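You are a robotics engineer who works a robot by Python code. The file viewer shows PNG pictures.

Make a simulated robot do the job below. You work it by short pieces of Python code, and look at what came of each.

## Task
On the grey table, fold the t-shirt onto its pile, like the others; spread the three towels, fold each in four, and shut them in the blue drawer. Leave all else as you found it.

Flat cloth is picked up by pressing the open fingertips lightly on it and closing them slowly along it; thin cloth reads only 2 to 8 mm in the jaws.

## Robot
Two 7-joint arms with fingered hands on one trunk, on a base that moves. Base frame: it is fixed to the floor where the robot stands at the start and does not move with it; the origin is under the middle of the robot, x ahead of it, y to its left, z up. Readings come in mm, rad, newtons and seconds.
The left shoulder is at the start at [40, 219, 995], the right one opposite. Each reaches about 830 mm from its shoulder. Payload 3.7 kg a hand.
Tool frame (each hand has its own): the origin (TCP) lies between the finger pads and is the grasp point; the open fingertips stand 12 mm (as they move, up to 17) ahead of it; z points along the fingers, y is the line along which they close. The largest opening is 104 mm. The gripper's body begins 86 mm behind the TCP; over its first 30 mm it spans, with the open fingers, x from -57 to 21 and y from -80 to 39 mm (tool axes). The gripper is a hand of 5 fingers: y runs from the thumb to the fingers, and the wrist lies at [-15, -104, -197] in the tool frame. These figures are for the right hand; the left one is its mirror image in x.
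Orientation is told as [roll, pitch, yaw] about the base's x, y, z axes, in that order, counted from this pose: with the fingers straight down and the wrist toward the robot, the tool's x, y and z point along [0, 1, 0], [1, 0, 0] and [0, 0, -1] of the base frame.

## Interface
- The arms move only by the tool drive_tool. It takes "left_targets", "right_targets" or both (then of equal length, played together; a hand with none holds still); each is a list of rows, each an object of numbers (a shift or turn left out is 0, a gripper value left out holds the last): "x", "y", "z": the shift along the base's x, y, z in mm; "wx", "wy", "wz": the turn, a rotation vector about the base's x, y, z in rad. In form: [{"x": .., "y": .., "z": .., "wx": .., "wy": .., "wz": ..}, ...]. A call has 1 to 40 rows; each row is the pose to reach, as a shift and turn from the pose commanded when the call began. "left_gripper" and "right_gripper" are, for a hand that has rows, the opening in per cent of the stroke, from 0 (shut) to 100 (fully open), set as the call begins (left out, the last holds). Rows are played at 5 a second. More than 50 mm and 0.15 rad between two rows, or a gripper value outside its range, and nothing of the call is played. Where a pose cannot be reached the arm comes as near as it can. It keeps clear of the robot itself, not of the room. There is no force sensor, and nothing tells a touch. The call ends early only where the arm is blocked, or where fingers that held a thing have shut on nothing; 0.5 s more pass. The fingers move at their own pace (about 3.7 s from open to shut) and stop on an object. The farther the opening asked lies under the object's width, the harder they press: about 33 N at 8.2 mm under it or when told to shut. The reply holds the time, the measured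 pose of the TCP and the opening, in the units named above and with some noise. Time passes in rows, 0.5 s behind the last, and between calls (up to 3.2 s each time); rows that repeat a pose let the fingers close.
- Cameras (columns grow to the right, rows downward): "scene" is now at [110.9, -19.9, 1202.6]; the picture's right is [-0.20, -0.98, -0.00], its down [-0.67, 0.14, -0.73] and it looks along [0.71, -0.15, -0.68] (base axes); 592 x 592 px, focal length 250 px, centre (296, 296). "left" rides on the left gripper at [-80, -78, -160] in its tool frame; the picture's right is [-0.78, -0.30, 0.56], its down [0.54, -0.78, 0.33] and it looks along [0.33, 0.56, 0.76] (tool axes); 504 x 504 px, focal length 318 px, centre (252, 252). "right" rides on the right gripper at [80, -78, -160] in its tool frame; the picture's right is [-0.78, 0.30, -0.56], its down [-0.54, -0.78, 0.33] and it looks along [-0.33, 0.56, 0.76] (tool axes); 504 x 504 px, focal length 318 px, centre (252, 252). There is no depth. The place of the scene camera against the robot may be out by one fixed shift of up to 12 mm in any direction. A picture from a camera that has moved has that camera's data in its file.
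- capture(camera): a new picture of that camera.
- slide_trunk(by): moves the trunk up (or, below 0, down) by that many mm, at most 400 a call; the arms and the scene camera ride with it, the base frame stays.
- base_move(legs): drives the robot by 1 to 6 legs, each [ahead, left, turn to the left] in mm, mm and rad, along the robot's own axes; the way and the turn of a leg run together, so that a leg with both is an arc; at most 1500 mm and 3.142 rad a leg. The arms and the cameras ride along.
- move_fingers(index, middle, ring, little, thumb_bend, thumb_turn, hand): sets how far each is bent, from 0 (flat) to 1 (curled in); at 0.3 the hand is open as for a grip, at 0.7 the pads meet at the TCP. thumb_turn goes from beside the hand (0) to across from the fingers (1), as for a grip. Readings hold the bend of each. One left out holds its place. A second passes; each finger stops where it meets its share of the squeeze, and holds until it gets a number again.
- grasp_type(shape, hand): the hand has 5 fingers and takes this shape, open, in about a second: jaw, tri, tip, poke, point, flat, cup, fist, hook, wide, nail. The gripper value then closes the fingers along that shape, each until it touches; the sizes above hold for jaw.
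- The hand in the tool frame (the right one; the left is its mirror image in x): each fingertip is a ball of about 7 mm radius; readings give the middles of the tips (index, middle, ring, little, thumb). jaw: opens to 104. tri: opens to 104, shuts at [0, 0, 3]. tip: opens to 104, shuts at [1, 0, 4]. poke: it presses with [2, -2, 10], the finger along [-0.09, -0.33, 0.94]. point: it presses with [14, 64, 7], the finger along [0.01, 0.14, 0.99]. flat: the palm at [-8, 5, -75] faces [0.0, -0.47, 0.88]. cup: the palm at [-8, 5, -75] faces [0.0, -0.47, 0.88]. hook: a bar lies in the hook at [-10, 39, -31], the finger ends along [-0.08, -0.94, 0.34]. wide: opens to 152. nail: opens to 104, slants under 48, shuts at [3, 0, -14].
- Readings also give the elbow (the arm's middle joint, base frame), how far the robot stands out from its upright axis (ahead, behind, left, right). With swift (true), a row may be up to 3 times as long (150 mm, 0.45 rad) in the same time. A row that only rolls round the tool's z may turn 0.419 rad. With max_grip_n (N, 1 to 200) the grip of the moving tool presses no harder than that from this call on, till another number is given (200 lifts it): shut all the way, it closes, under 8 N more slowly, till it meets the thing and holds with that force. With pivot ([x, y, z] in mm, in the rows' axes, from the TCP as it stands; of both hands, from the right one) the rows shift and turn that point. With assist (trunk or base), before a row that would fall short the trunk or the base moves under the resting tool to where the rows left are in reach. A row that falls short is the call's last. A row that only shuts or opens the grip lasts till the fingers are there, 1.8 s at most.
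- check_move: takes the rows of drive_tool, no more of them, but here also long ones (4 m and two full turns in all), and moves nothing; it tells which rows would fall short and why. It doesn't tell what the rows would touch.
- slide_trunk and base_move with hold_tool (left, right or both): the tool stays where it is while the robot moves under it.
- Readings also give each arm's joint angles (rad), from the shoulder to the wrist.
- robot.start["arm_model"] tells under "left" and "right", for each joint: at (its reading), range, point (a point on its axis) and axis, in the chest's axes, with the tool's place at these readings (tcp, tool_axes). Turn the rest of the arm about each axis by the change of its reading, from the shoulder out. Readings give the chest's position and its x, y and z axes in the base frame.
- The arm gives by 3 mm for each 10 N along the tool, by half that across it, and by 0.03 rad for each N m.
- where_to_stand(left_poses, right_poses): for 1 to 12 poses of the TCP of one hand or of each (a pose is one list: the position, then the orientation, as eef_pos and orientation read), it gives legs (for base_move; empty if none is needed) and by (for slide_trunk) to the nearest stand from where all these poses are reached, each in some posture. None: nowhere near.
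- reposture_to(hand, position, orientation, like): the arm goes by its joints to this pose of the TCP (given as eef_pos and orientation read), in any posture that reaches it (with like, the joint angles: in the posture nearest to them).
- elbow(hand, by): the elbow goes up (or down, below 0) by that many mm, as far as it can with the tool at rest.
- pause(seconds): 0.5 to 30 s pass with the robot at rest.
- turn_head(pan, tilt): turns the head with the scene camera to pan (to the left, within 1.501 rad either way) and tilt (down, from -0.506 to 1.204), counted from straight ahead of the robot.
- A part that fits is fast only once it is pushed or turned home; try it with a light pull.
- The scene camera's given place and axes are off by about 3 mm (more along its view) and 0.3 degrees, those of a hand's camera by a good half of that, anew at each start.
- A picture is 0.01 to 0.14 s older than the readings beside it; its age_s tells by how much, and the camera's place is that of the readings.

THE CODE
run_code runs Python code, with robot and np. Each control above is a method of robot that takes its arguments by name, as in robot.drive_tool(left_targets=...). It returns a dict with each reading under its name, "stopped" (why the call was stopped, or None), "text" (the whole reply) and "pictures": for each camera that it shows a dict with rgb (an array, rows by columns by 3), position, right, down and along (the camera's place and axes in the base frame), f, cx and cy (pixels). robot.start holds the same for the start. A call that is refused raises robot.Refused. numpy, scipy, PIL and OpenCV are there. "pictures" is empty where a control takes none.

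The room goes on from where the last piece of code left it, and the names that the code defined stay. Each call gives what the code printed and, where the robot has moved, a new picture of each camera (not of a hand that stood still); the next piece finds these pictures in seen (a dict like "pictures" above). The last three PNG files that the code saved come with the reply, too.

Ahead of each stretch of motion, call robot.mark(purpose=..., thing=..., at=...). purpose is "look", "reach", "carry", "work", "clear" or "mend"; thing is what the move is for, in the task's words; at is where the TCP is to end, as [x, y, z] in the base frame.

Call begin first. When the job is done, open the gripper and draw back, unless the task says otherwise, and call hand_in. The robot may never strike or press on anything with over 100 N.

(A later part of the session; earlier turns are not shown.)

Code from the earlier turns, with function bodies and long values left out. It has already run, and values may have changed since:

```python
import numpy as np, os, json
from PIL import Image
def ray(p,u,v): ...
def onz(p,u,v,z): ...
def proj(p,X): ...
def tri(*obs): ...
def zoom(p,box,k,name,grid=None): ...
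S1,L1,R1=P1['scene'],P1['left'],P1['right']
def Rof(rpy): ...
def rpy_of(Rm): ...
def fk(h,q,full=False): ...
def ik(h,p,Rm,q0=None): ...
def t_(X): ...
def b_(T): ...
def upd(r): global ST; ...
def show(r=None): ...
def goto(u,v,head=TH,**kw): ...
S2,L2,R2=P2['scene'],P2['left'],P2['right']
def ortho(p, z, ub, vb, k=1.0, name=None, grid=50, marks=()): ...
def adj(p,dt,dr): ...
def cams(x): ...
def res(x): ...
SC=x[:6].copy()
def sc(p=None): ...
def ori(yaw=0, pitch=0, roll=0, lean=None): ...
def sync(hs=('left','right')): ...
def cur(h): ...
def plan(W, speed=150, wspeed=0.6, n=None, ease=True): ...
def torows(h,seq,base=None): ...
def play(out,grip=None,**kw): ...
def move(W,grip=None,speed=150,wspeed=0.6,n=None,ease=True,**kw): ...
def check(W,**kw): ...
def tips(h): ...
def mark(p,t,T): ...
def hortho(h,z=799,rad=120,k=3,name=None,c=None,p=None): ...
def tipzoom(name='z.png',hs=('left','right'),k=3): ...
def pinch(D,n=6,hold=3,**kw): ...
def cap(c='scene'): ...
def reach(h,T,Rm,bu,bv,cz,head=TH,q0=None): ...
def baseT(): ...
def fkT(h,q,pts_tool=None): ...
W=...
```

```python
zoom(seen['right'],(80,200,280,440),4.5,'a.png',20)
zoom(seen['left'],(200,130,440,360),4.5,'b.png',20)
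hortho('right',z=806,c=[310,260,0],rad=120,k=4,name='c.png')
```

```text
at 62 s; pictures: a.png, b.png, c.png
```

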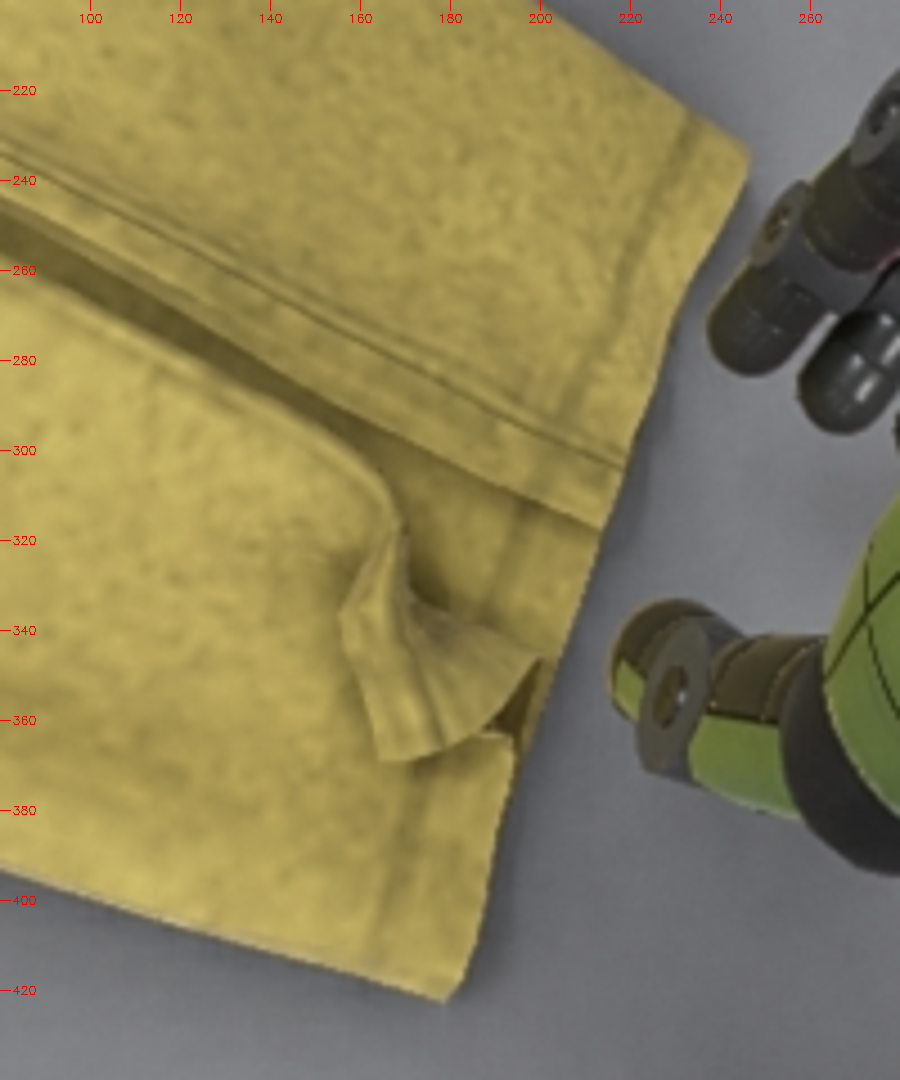

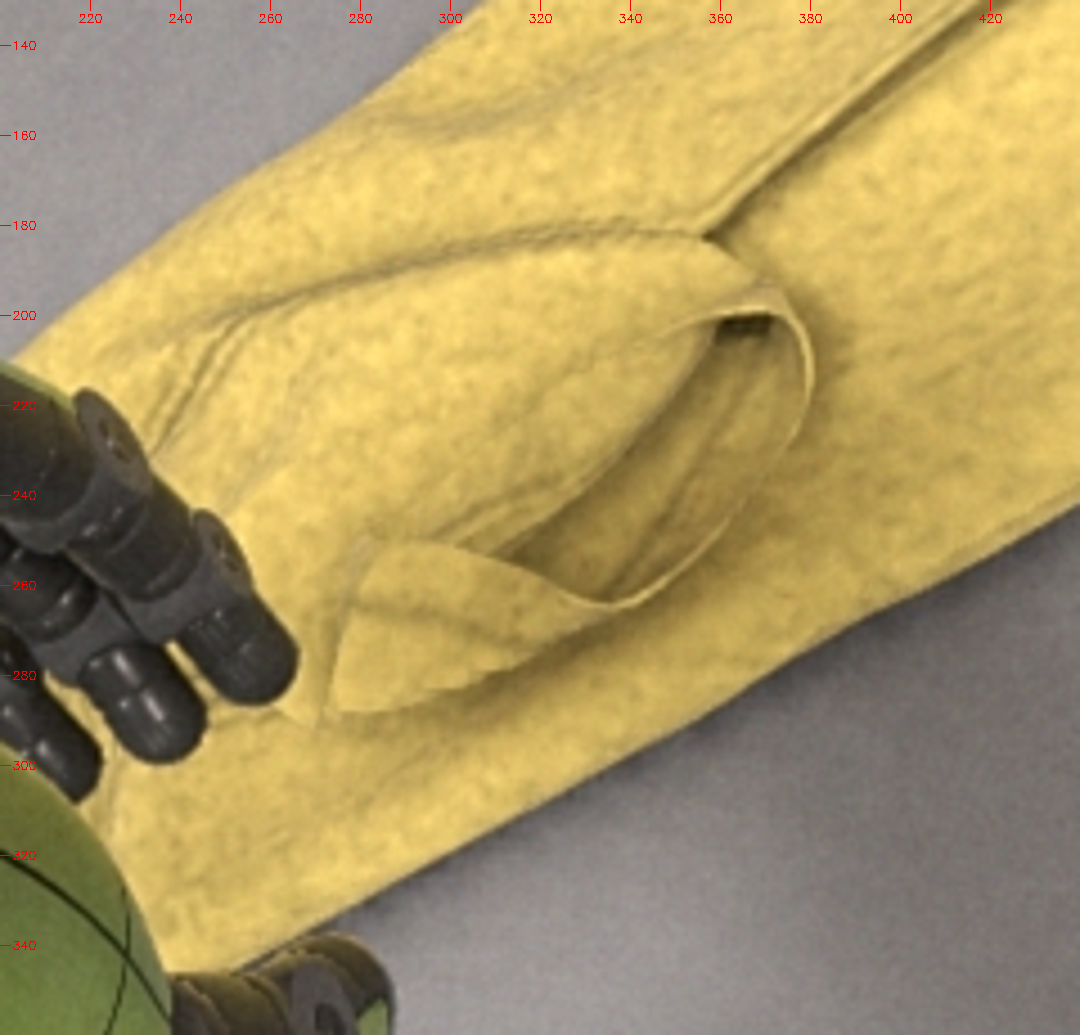

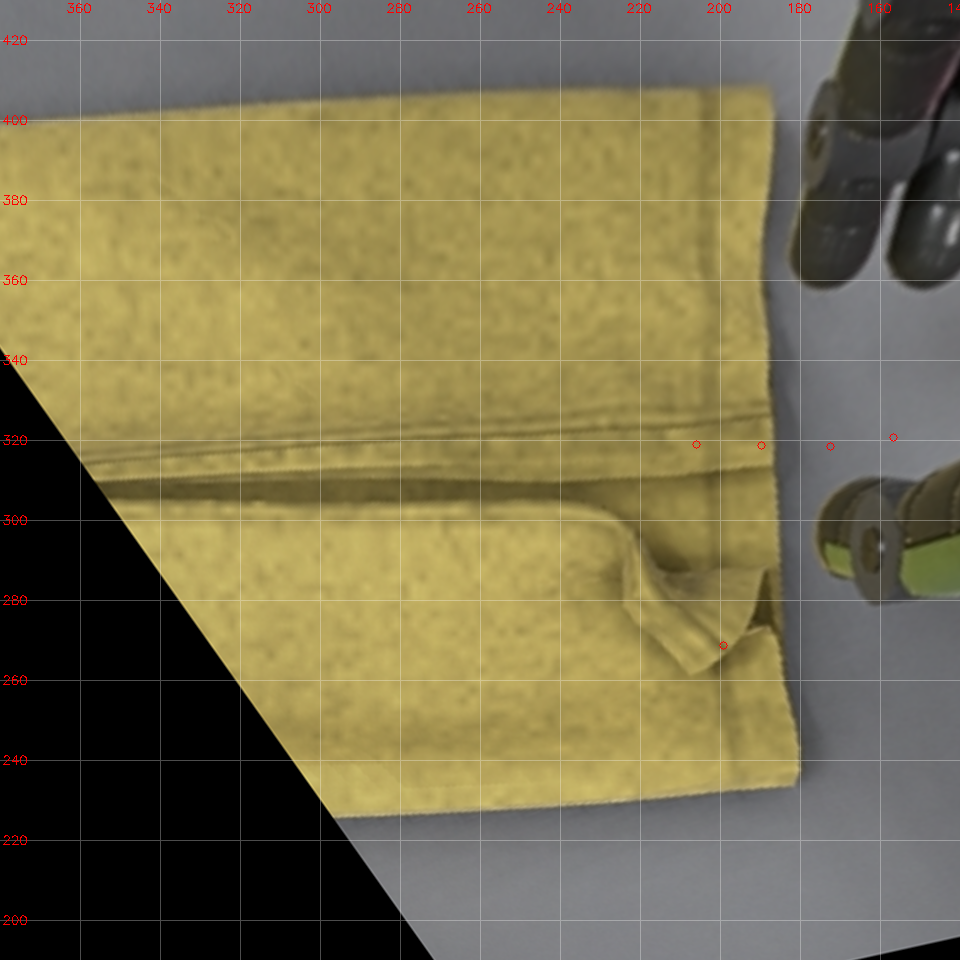

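```python
for bv in(440,480,510):
  for cz in(1135,1070):
    print(bv,cz,'L0',reach('left',[247,208,812],ori(-80),-178,bv,cz),'R0',reach('right',[388,213,812],ori(75),-178,bv,cz)[1],
     'L1',reach('left',[232,625,835],ori(-80,lean=[-15,0,0]),-178,bv,cz)[1],'R1',reach('right',[373,630,835],ori(75,lean=[-10,0,0]),-178,bv,cz))
S2c=sc(S2);S1c=adj(S1,SC[:3],SC[3:])
print('shelf corner',t_(tri((S2c,43,58),(S1c,242,145))[0]),t_(tri((S2c,48,70),(S1c,242.5,149))[0]))
```

```text
440 1135 L0 (array([ 0.88, -0.25, -1.04,  1.17,  0.84, -1.21, -0.3 ]), np.float64(0.0)) R0 0.0 L1 0.0 R1 (array([ 1.39, -0.37, -1.56,  0.46,  1.64, -1.01, -0.56]), np.float64(4.4))
440 1070 L0 (array([ 1.09, -0.2 , -1.14,  1.25,  1.03, -1.22, -0.15]), np.float64(0.0)) R0 0.0 L1 0.0 R1 (array([ 1.49, -0.37, -1.45,  0.48,  1.6 , -1.13, -0.52]), np.float64(0.2))
480 1135 L0 (array([ 0.96, -0.36, -1.1 ,  0.98,  0.88, -1.11, -0.3 ]), np.float64(0.0)) R0 0.0 L1 0.0 R1 (array([ 1.22, -0.24, -1.1 ,  0.7 ,  1.12, -1.19, -0.52]), np.float64(0.0))
480 1070 L0 (array([ 1.08, -0.35, -1.09,  1.06,  0.95, -1.21, -0.21]), np.float64(0.0)) R0 0.0 L1 0.0 R1 (array([ 1.33, -0.22, -1.1 ,  0.76,  1.19, -1.29, -0.45]), np.float64(0.0))
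510 1135 L0 (array([ 1.24, -0.37, -1.57,  0.89,  1.36, -0.82, -0.16]), np.float64(9.4)) R0 0.0 L1 0.0 R1 (array([ 1.18, -0.14, -1.08,  0.85,  1.1 , -1.24, -0.5 ]), np.float64(0.0))
510 1070 L0 (array([ 1.41, -0.37, -1.57,  0.94,  1.48, -0.88, -0.11]), np.float64(4.8)) R0 0.0 L1 0.0 R1 (array([ 1.33, -0.1 , -1.17,  0.91,  1.26, -1.29, -0.41]), np.float64(0.0))
shelf corner [ 581.6861451  1291.37196756 1336.7       ] [ 620.10160768 1332.95023394 1310.5       ]
at 62 s; pictures: none, as the robot has not moved
```

```python
W=dict(left=[([225,400,890],ori(-40)),([244,230,865],ori(-80)),([247,208,835],None),([247,208,810],None),([240,372,985],None),([232,525,835],ori(-80,lean=[-15,0,0]))],
       right=[([350,205,890],ori(40)),([388,211,865],ori(80)),([388,213,835],None),([388,213,810],None),([381,377,985],None),([373,530,835],ori(80,lean=[-15,0,0]))])
r=check(W)
```

```text
30 every row is in reach
left fingertips at the last pose, as now bent (base frame): [[1018.0, 482.0, 838.0], [1035.0, 483.0, 837.0], [1052.0, 485.0, 840.0], [1068.0, 488.0, 853.0], [1019.0, 529.0, 826.0]]
right fingertips at the last pose, as now bent (base frame): [[1162.0, 523.0, 825.0], [1179.0, 519.0, 827.0], [1195.0, 515.0, 829.0], [1210.0, 517.0, 842.0], [1156.0, 476.0, 839.0]]
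at 62 s; pictures: scene
```

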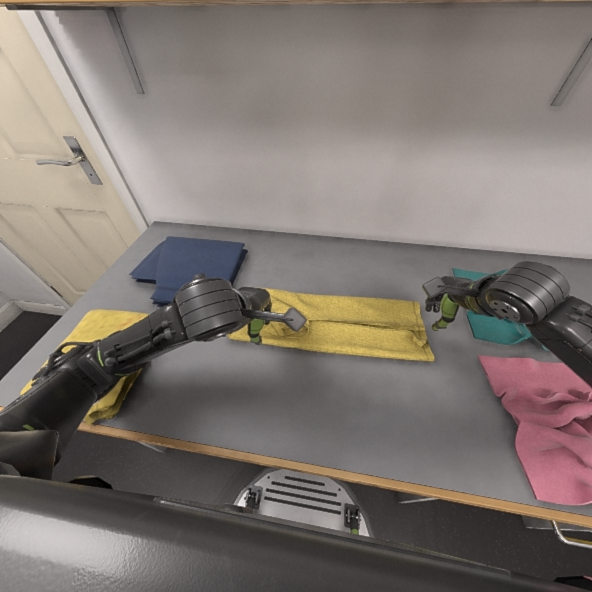

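```python
mark("reach","t-shirt",[247,210,812])
W=dict(left=[([225,400,890],ori(-40)),([244,232,865],ori(-80)),([247,211,836],None)],
       right=[([350,205,890],ori(40)),([388,213,865],ori(80)),([388,215,836],None)])
r=move(W,grip=dict(left=36,right=36),speed=160,wspeed=0.7)
hortho('left',z=805,name='a.png',p=cap('left'));hortho('right',z=805,name='b.png',p=cap('right'))
ortho(cap(),803,(100,620),(120,740),2,'c.png')
```

```text
left at [247.4 210.5 836.3] err [ 0.4 -0.5  0.3] werr [-0.     0.002  0.   ] open 37.0 rows 13
right at [387.4 214.8 835.5] err [-0.6 -0.2 -0.5] werr [ 0.002 -0.002  0.002] open 38.2 rows 13
["left joints allow a turn about the tool's z of: [0.698, -1.222]", "right joints allow a turn about the tool's z of: [1.571, -0.698]"]
at 65 s; pictures: scene, right, left, a.png, b.png, c.png
```

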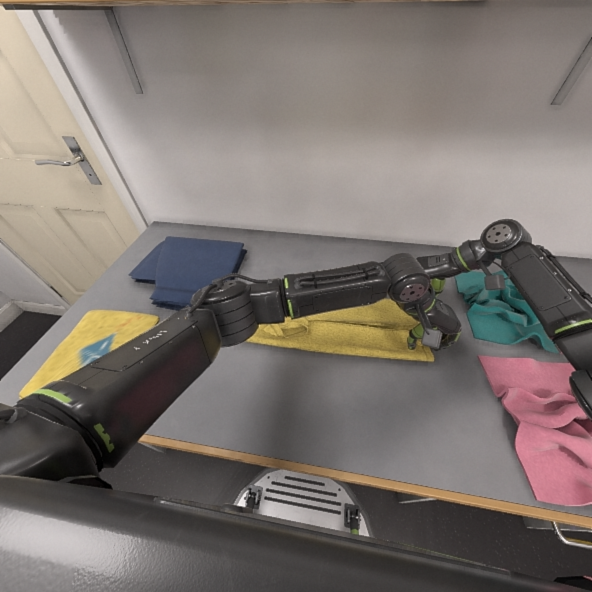

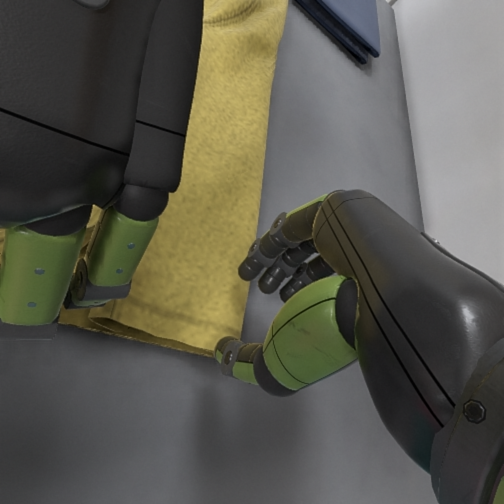

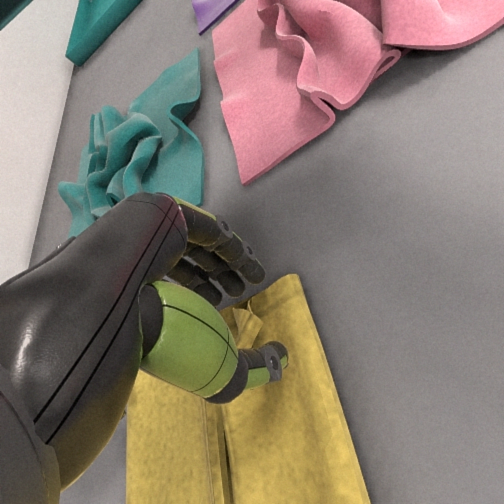

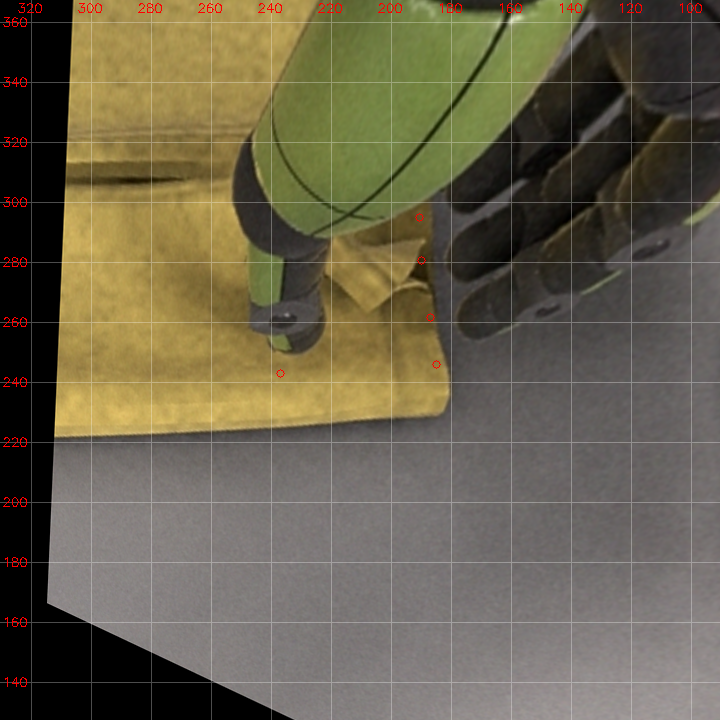

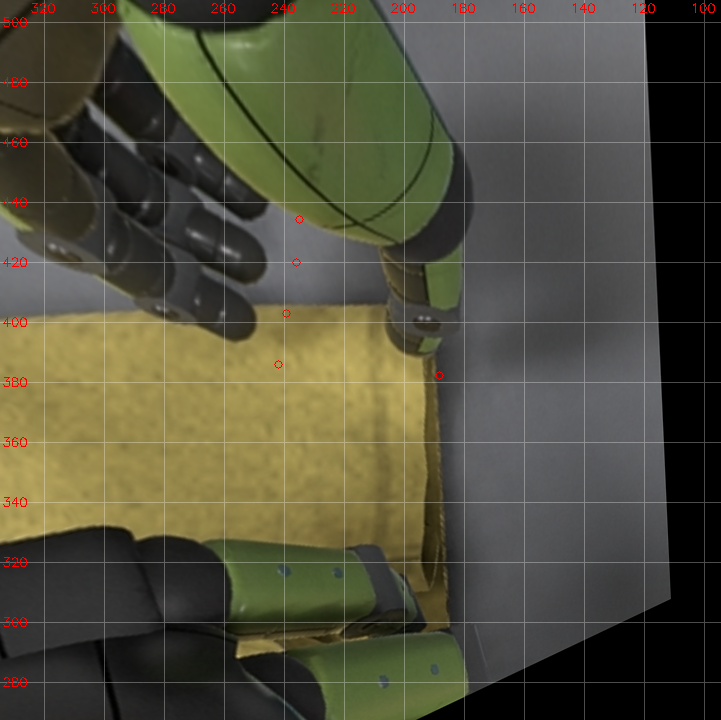

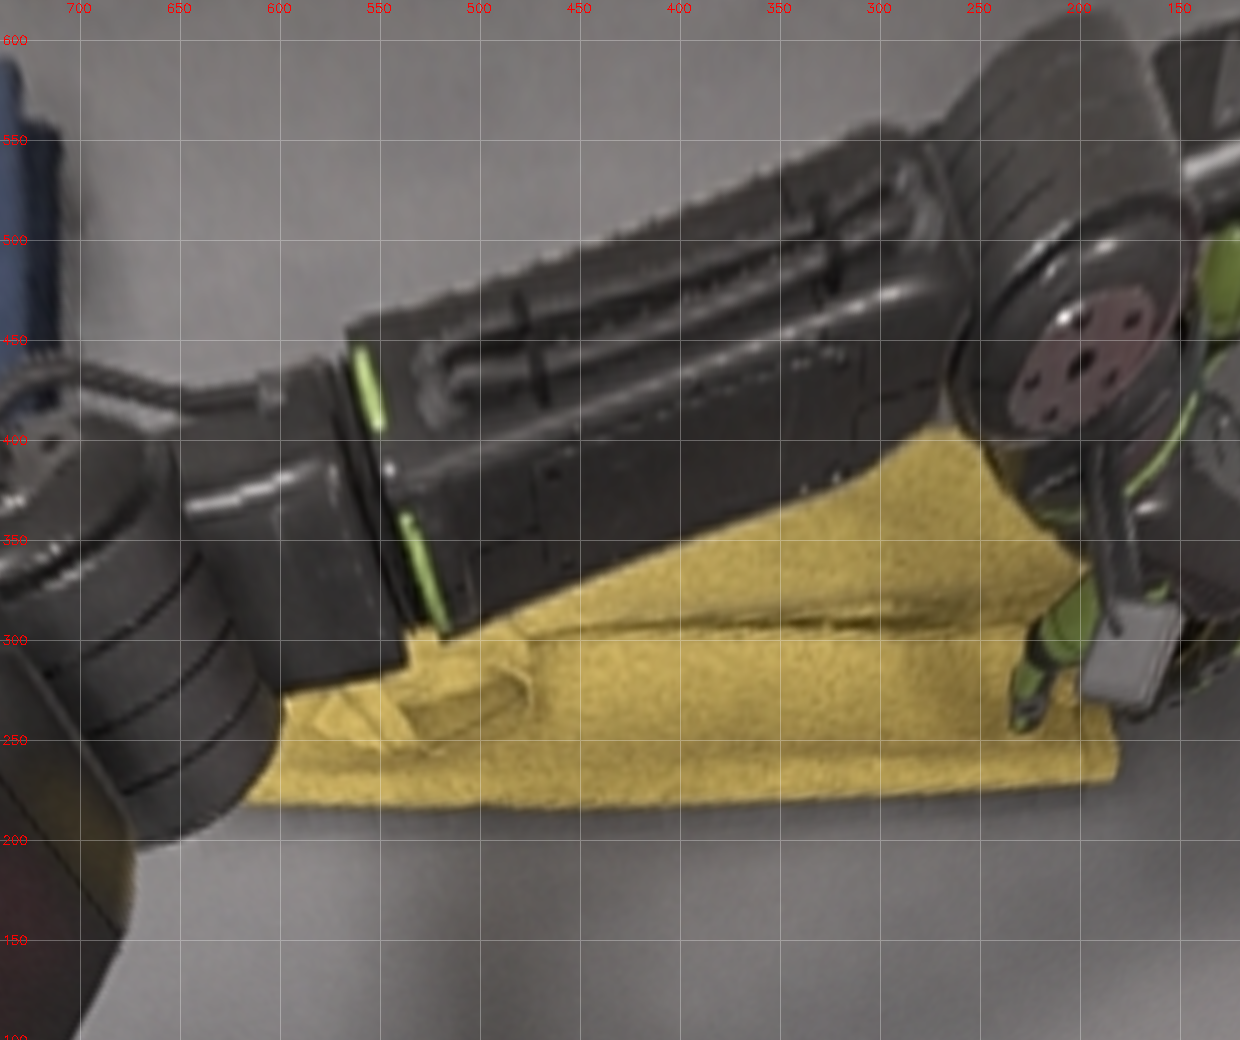

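```python
r=move(dict(left=[([245,215,809.5],None)],right=[([382,220,809.5],None)]),speed=35)
```

```text
left at [245.8 213.7 812. ] err [ 0.8 -1.3  2.5] werr [-0.005 -0.001  0.002] open 37.2 rows 4
right at [382.5 219.9 812.3] err [ 0.5 -0.1  2.8] werr [-0.    -0.007  0.001] open 38.8 rows 4
["left joints allow a turn about the tool's z of: [0.698, -1.396]", "right joints allow a turn about the tool's z of: [1.571, -0.698]"]
at 66 s; pictures: scene, right, left
```

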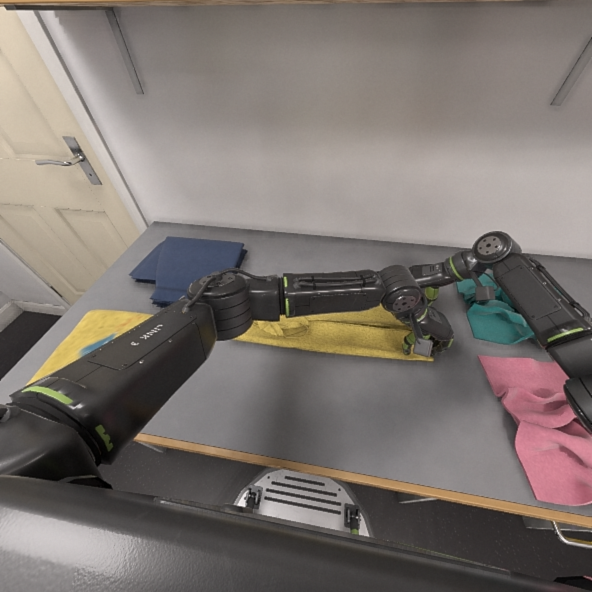

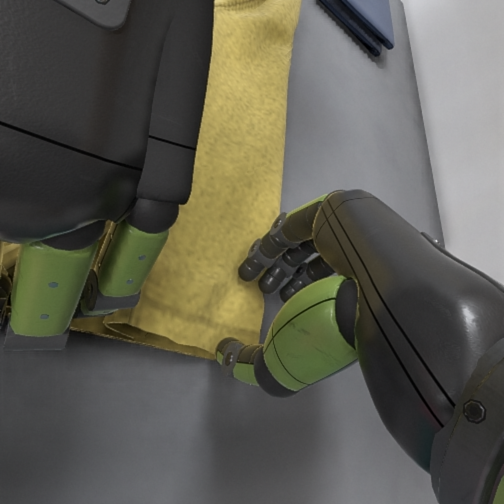

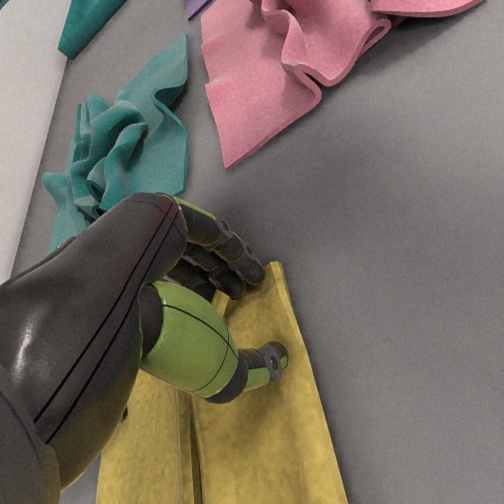

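```python
r=pinch(dict(left=[-2,16,-0.5],right=[3,19,-0.5]),n=5,hold=4)
mark("work","t-shirt",[232,625,835])
r=move(dict(left=[([242,245,865],None),([241,290,935],None),([239,372,982],ori(-80,lean=[-5,0,0]))],right=[([384,251,865],None),([383,296,935],None),([381,378,982],ori(80,lean=[-5,0,0]))]),speed=100)
```

```text
left at [244.2 230.5 812.6] err [ 1.2 -0.5  3.6] werr [-0.007 -0.003  0.001] open 0.0 rows 9
right at [384.6 239.  812.4] err [-0.4 -0.   3.4] werr [ 0.    -0.004  0.002] open 0.0 rows 9
["left joints allow a turn about the tool's z of: [0.873, -1.396]", "right joints allow a turn about the tool's z of: [1.571, -0.698]"]
left at [239.5 372.3 982.4] err [0.5 0.3 0.4] werr [ 0.001  0.004 -0.001] open 0.0 rows 12
right at [380.6 378.8 982.4] err [-0.4  0.8  0.4] werr [ 0.002  0.001 -0.003] open 0.0 rows 12
["left joints allow a turn about the tool's z of: [1.745, -3.316]", "right joints allow a turn about the tool's z of: [1.571, -0.873]"]
at 72 s; pictures: scene, right, left
```

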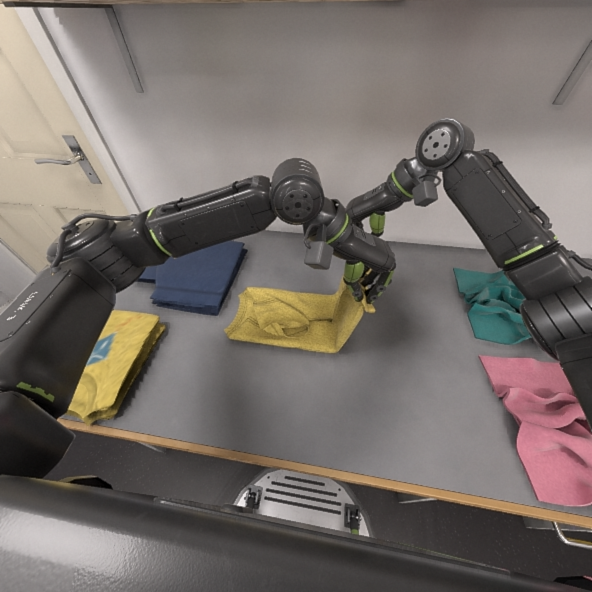

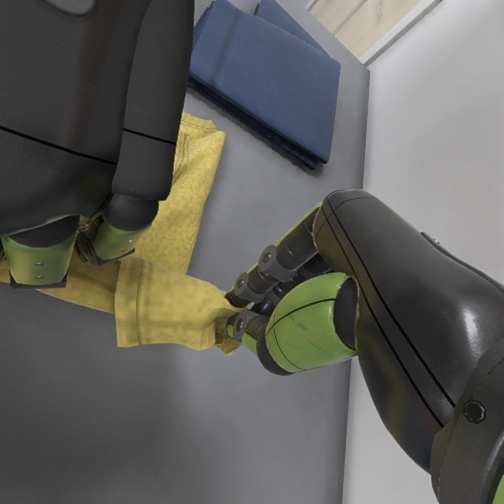

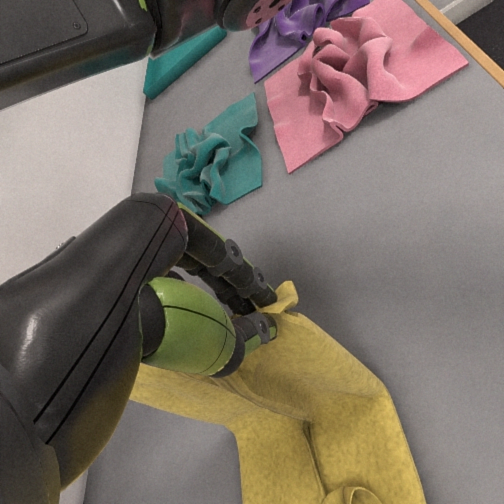

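```python
ortho(sc(),804,(150,480),(340,740),3,'a.png',grid=20)
zoom(seen['right'],(0,220,280,400),4,'b.png')
```

```text
at 72 s; pictures: a.png, b.png
```

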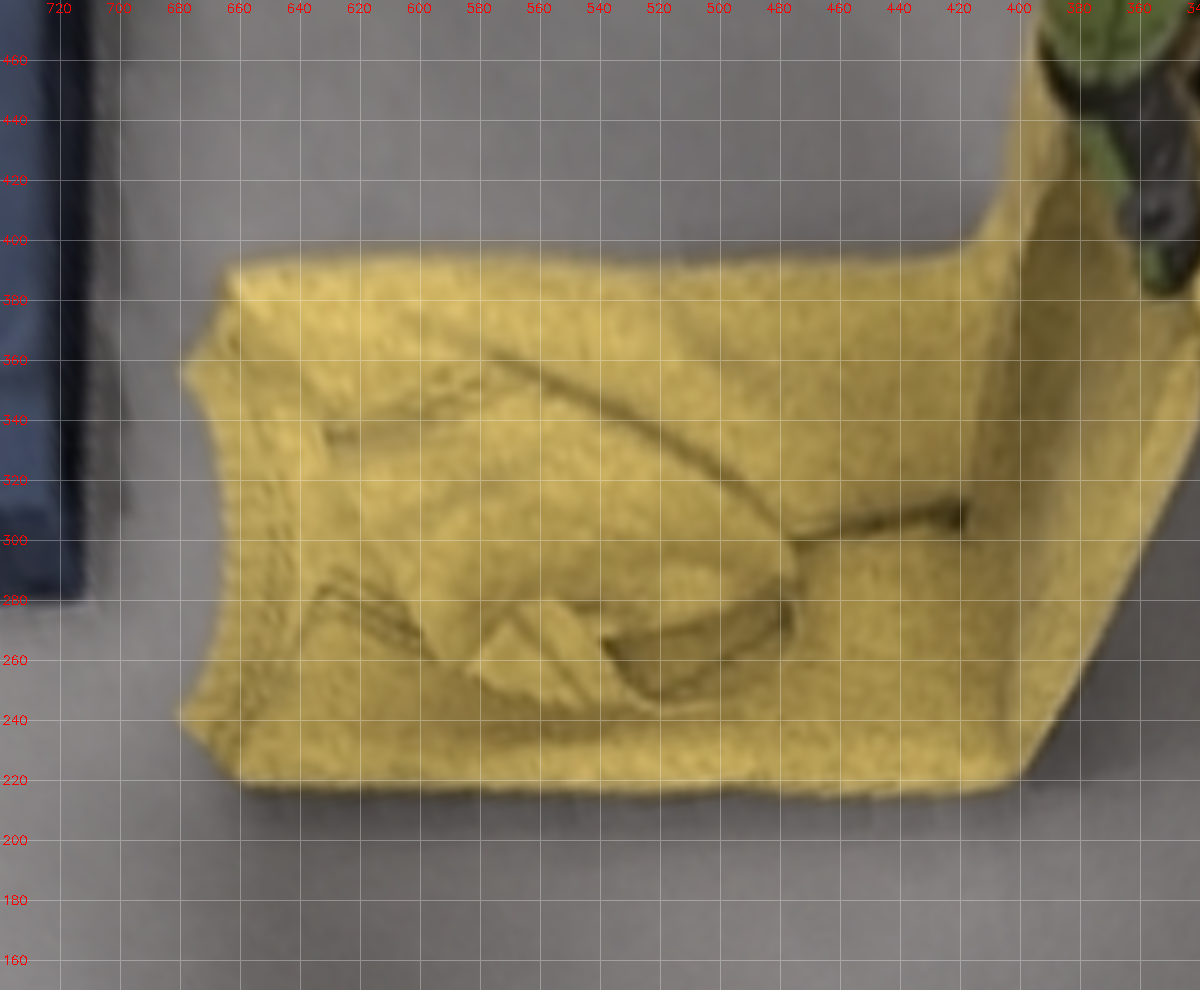

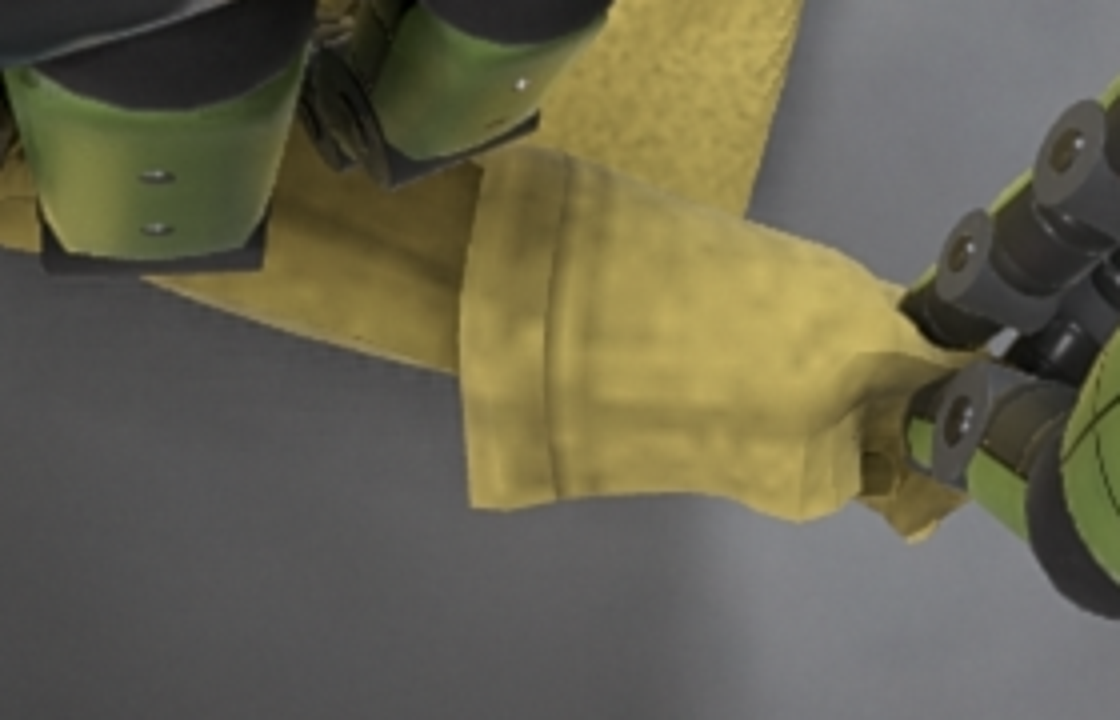

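```python
bu,bv,cz,a=baseT()
goto(bu-4,bv+100);sync()
W=dict(left=[([233,545,945],ori(-80,lean=[-10,0,0])),([231,597,888],ori(-80,lean=[-16,0,0])),([231,617,838],ori(-80,lean=[-20,0,0]))],
       right=[([373,549,945],ori(80,lean=[-10,0,0])),([371,599,888],ori(80,lean=[-16,0,0])),([370,618,838],ori(80,lean=[-20,0,0]))])
r=check(W,speed=100)
if 'every row' in r['text']: r=move(W,speed=100)
ortho(cap(),812,(150,480),(340,740),3,'a.png',grid=20)
```

```text
11 every row is in reach
left fingertips at the last pose, as now bent (base frame): [[1021.0, 589.0, 836.0], [1038.0, 591.0, 836.0], [1056.0, 598.0, 836.0], [1071.0, 604.0, 847.0], [1027.0, 604.0, 832.0]]
right fingertips at the last pose, as now bent (base frame): [[1159.0, 589.0, 833.0], [1177.0, 583.0, 835.0], [1192.0, 580.0, 838.0], [1208.0, 583.0, 851.0], [1164.0, 576.0, 840.0]]
left at [231.2 617.2 837.7] err [ 0.2  0.2 -0.3] werr [ 0.001  0.003 -0.002] open 0.0 rows 11
right at [369.4 617.7 838.1] err [-0.6 -0.3  0.1] werr [ 0.004 -0.001 -0.   ] open 0.0 rows 11
["left joints allow a turn about the tool's z of: [1.745, -0.349]", "right joints allow a turn about the tool's z of: [1.745, -0.175]"]
at 78 s; pictures: scene, right, left, a.png
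```

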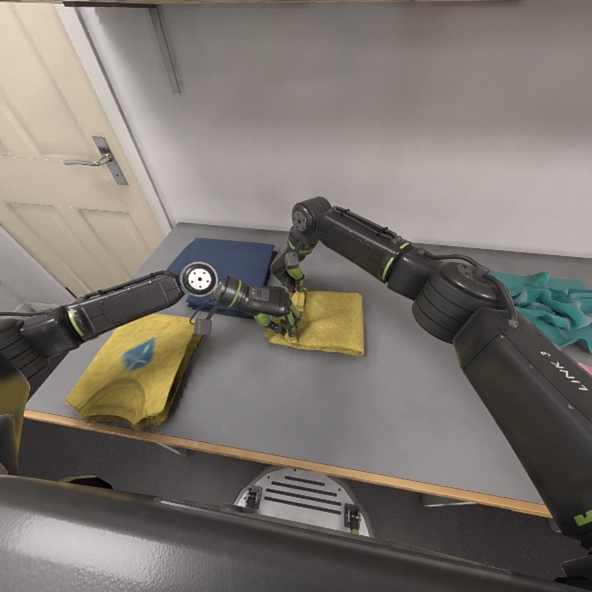

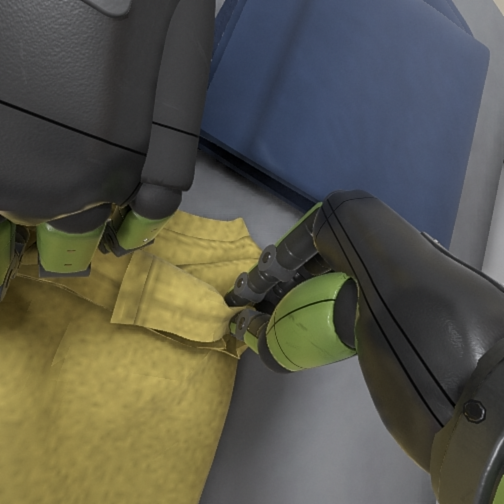

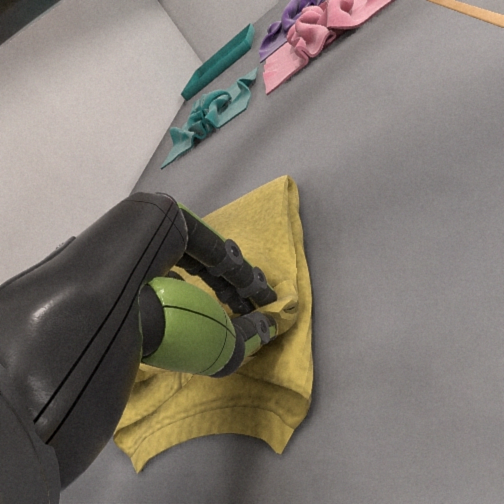

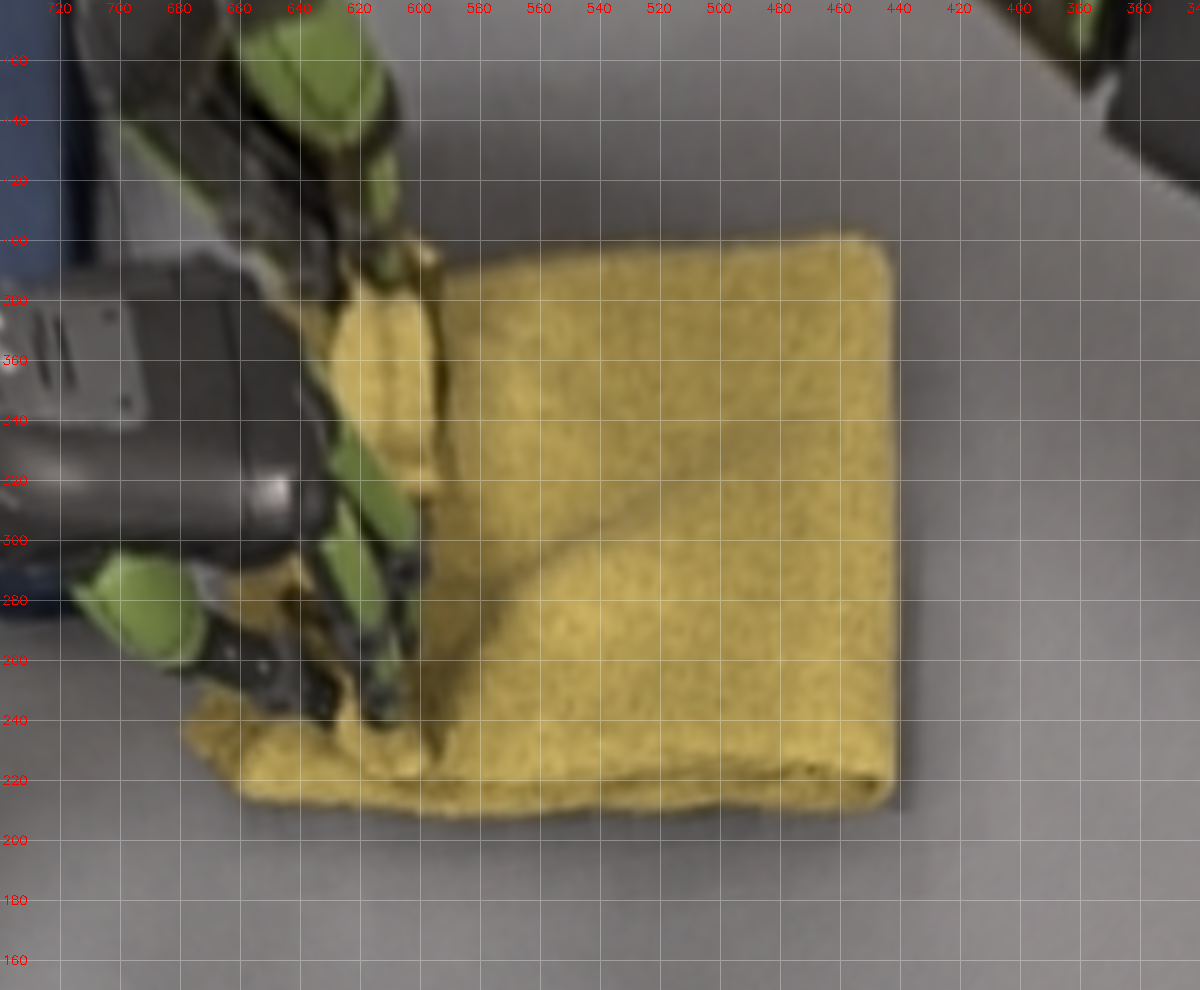

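```python
mark("clear","t-shirt",[231,675,900])
W=dict(left=[([231,625,836],ori(-80,lean=[-16,0,0])),([231,640,834],ori(-80,lean=[-9,0,0])),([231,668,835],ori(-80)),([225,675,900],ori(-70))],
       right=[([370,625,836],ori(80,lean=[-16,0,0])),([370,638,834],ori(80,lean=[-9,0,0])),([370,664,836],ori(80)),([372,655,900],ori(85))])
r=move(W,grip=dict(left=36,right=36),speed=[16,30,55,100])
ortho(cap(),812,(150,480),(340,740),3,'a.png',grid=20)
```

```text
left at [225.1 674.1 899.5] err [ 0.1 -0.9 -0.5] werr [ 0.003 -0.001 -0.003] open 37.7 rows 11
right at [371.2 653.9 899.4] err [-0.8 -1.1 -0.6] werr [-0.001  0.    -0.005] open 36.8 rows 11
["left joints allow a turn about the tool's z of: [3.142, -2.618]", "right joints allow a turn about the tool's z of: [2.269, -0.349]"]
at 82 s; pictures: scene, right, left, a.png
```

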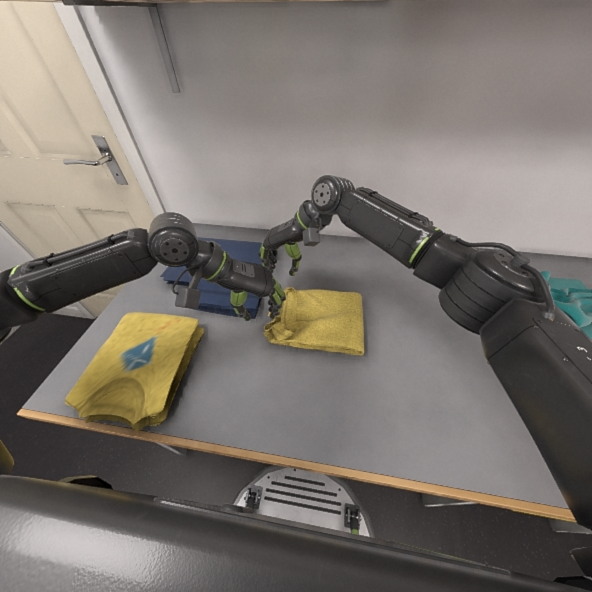

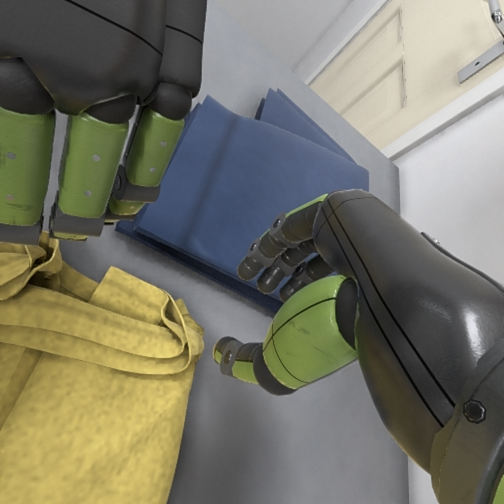

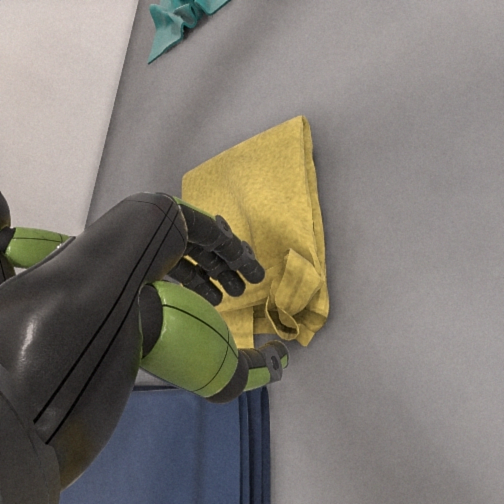

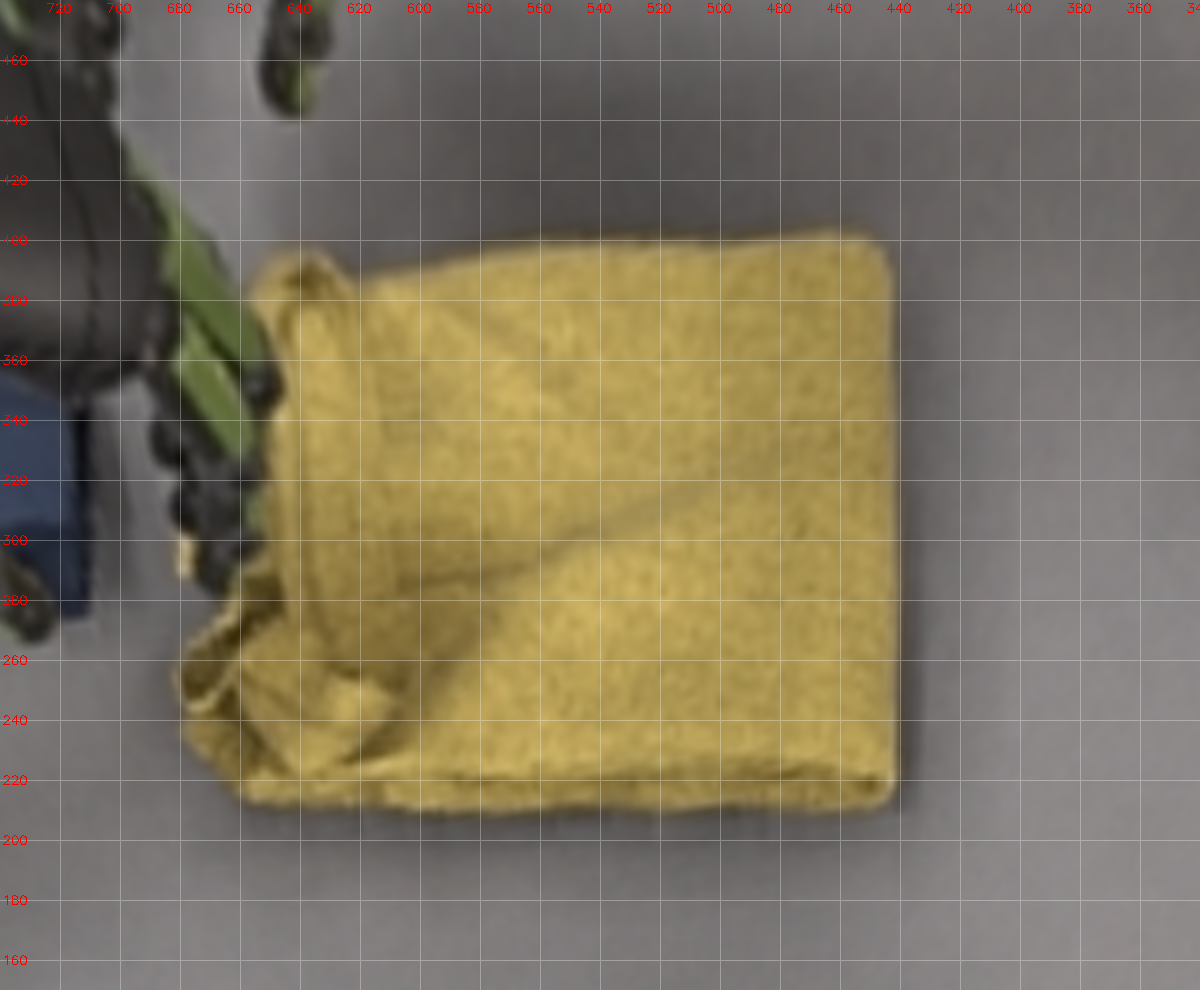

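```python
zoom(seen['right'],(0,210,240,420),4.5,'a.png',20)
zoom(seen['left'],(200,210,360,380),6,'b.png',20)
zoom(seen['scene'],(250,275,380,370),8,'c.png',20)
```

```text
at 82 s; pictures: a.png, b.png, c.png
```

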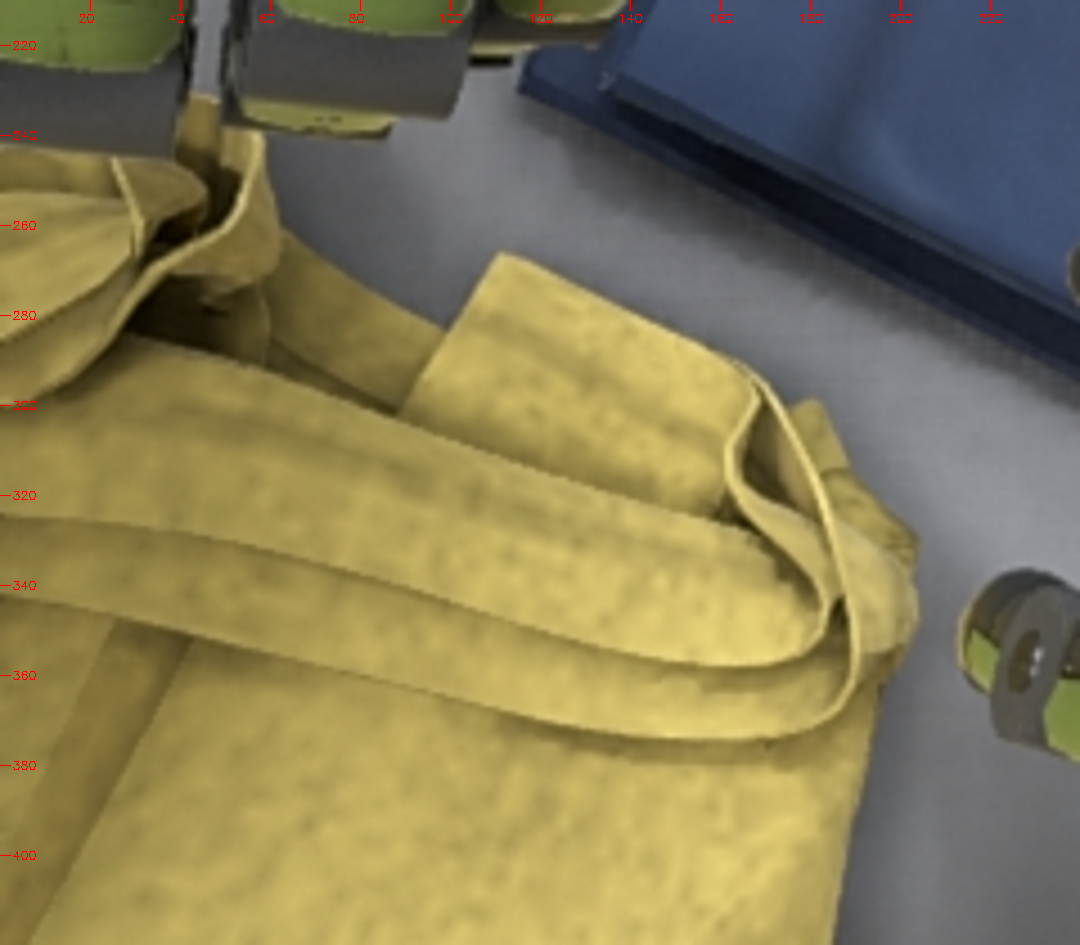

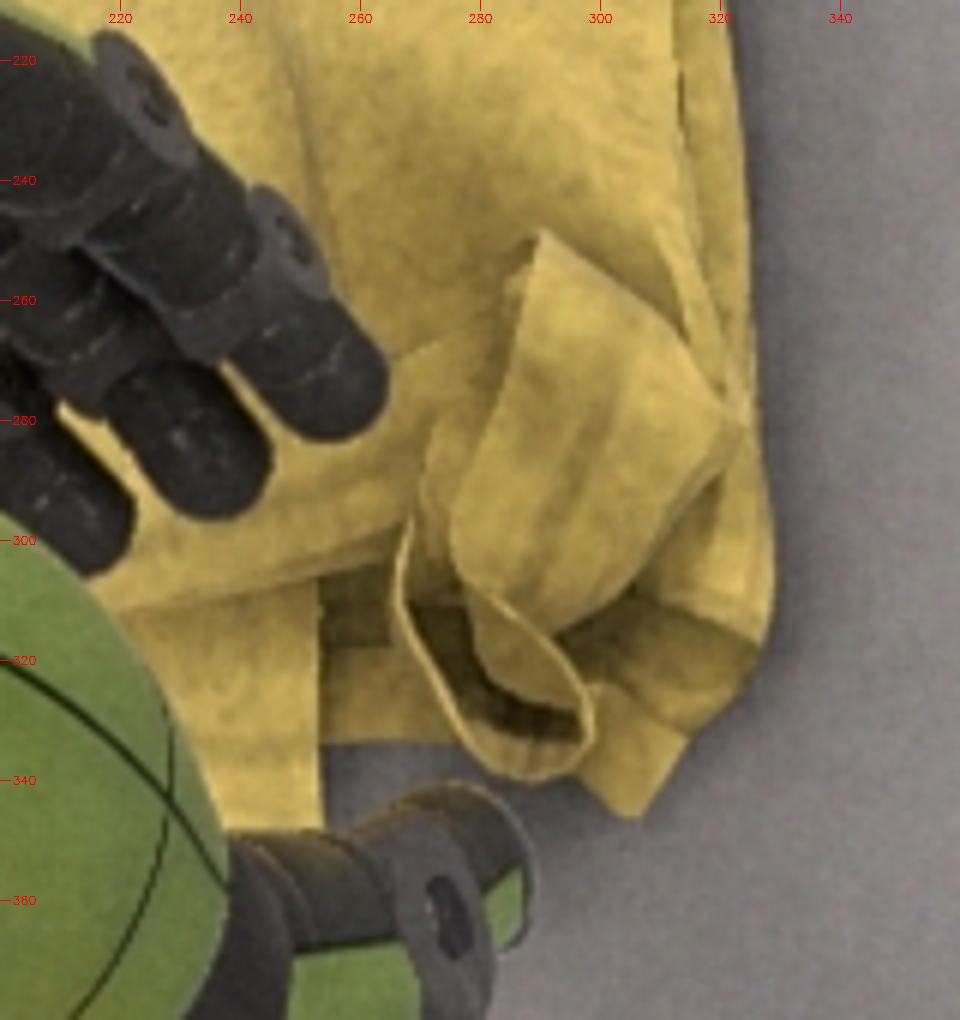

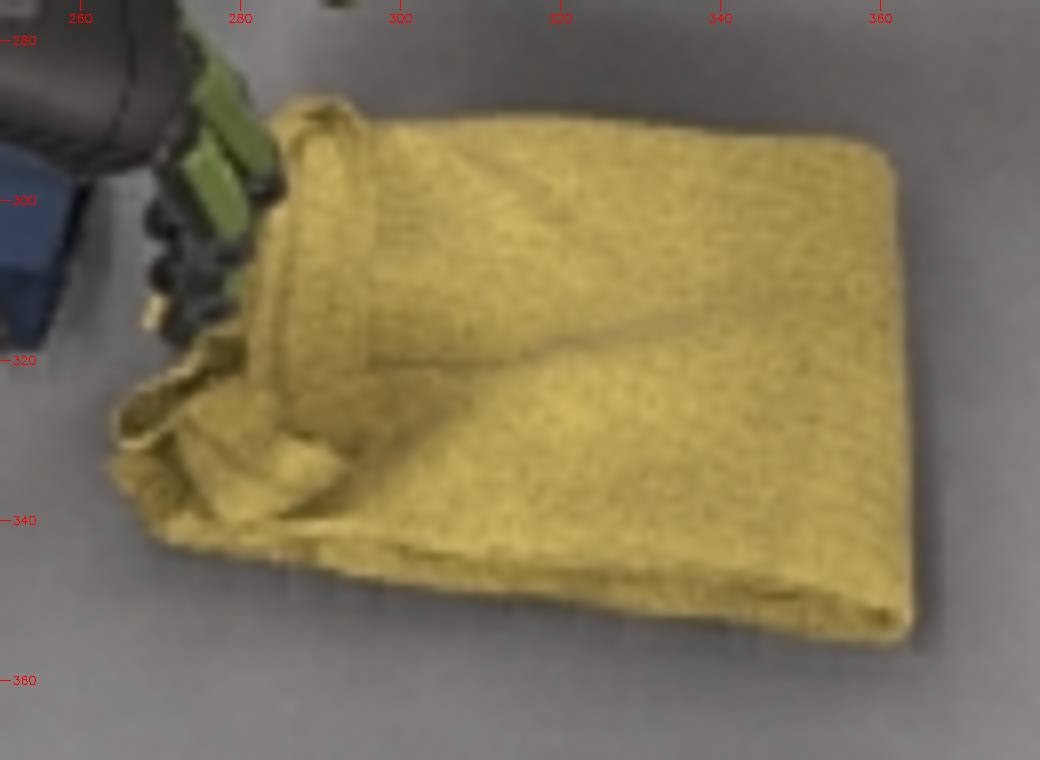

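```python
print(t_(tri((seen['left'],290,249),(sc(),293.5,333))[0]),t_(tri((seen['right'],112,266),(seen['left'],254,352),(sc(),269,314))[0]))
mark("mend","t-shirt hem",[243,628,816])
W=dict(left=[([240,595,875],ori(-88)),([243,588,840],ori(-90)),([243,588,815.5],None)],
       right=[([366,598,875],ori(88)),([366,592,840],ori(88)),([366,592,815.5],None)])
r=move(W,grip=dict(left=13,right=13),speed=[110,70,35])
```

```text
[234.28463988 605.91745108 832.6       ] [298.66148504 682.79736918 800.6       ]
left at [243.5 586.2 818.2] err [ 0.5 -1.8  2.7] werr [-0.002  0.    -0.   ] open 15.3 rows 10
right at [365.9 590.6 817. ] err [-0.1 -1.4  1.5] werr [ 0.002 -0.002 -0.001] open 14.6 rows 10
["left joints allow a turn about the tool's z of: [1.571, -3.142]", "right joints allow a turn about the tool's z of: [1.571, -0.524]"]
at 85 s; pictures: scene, right, left
```

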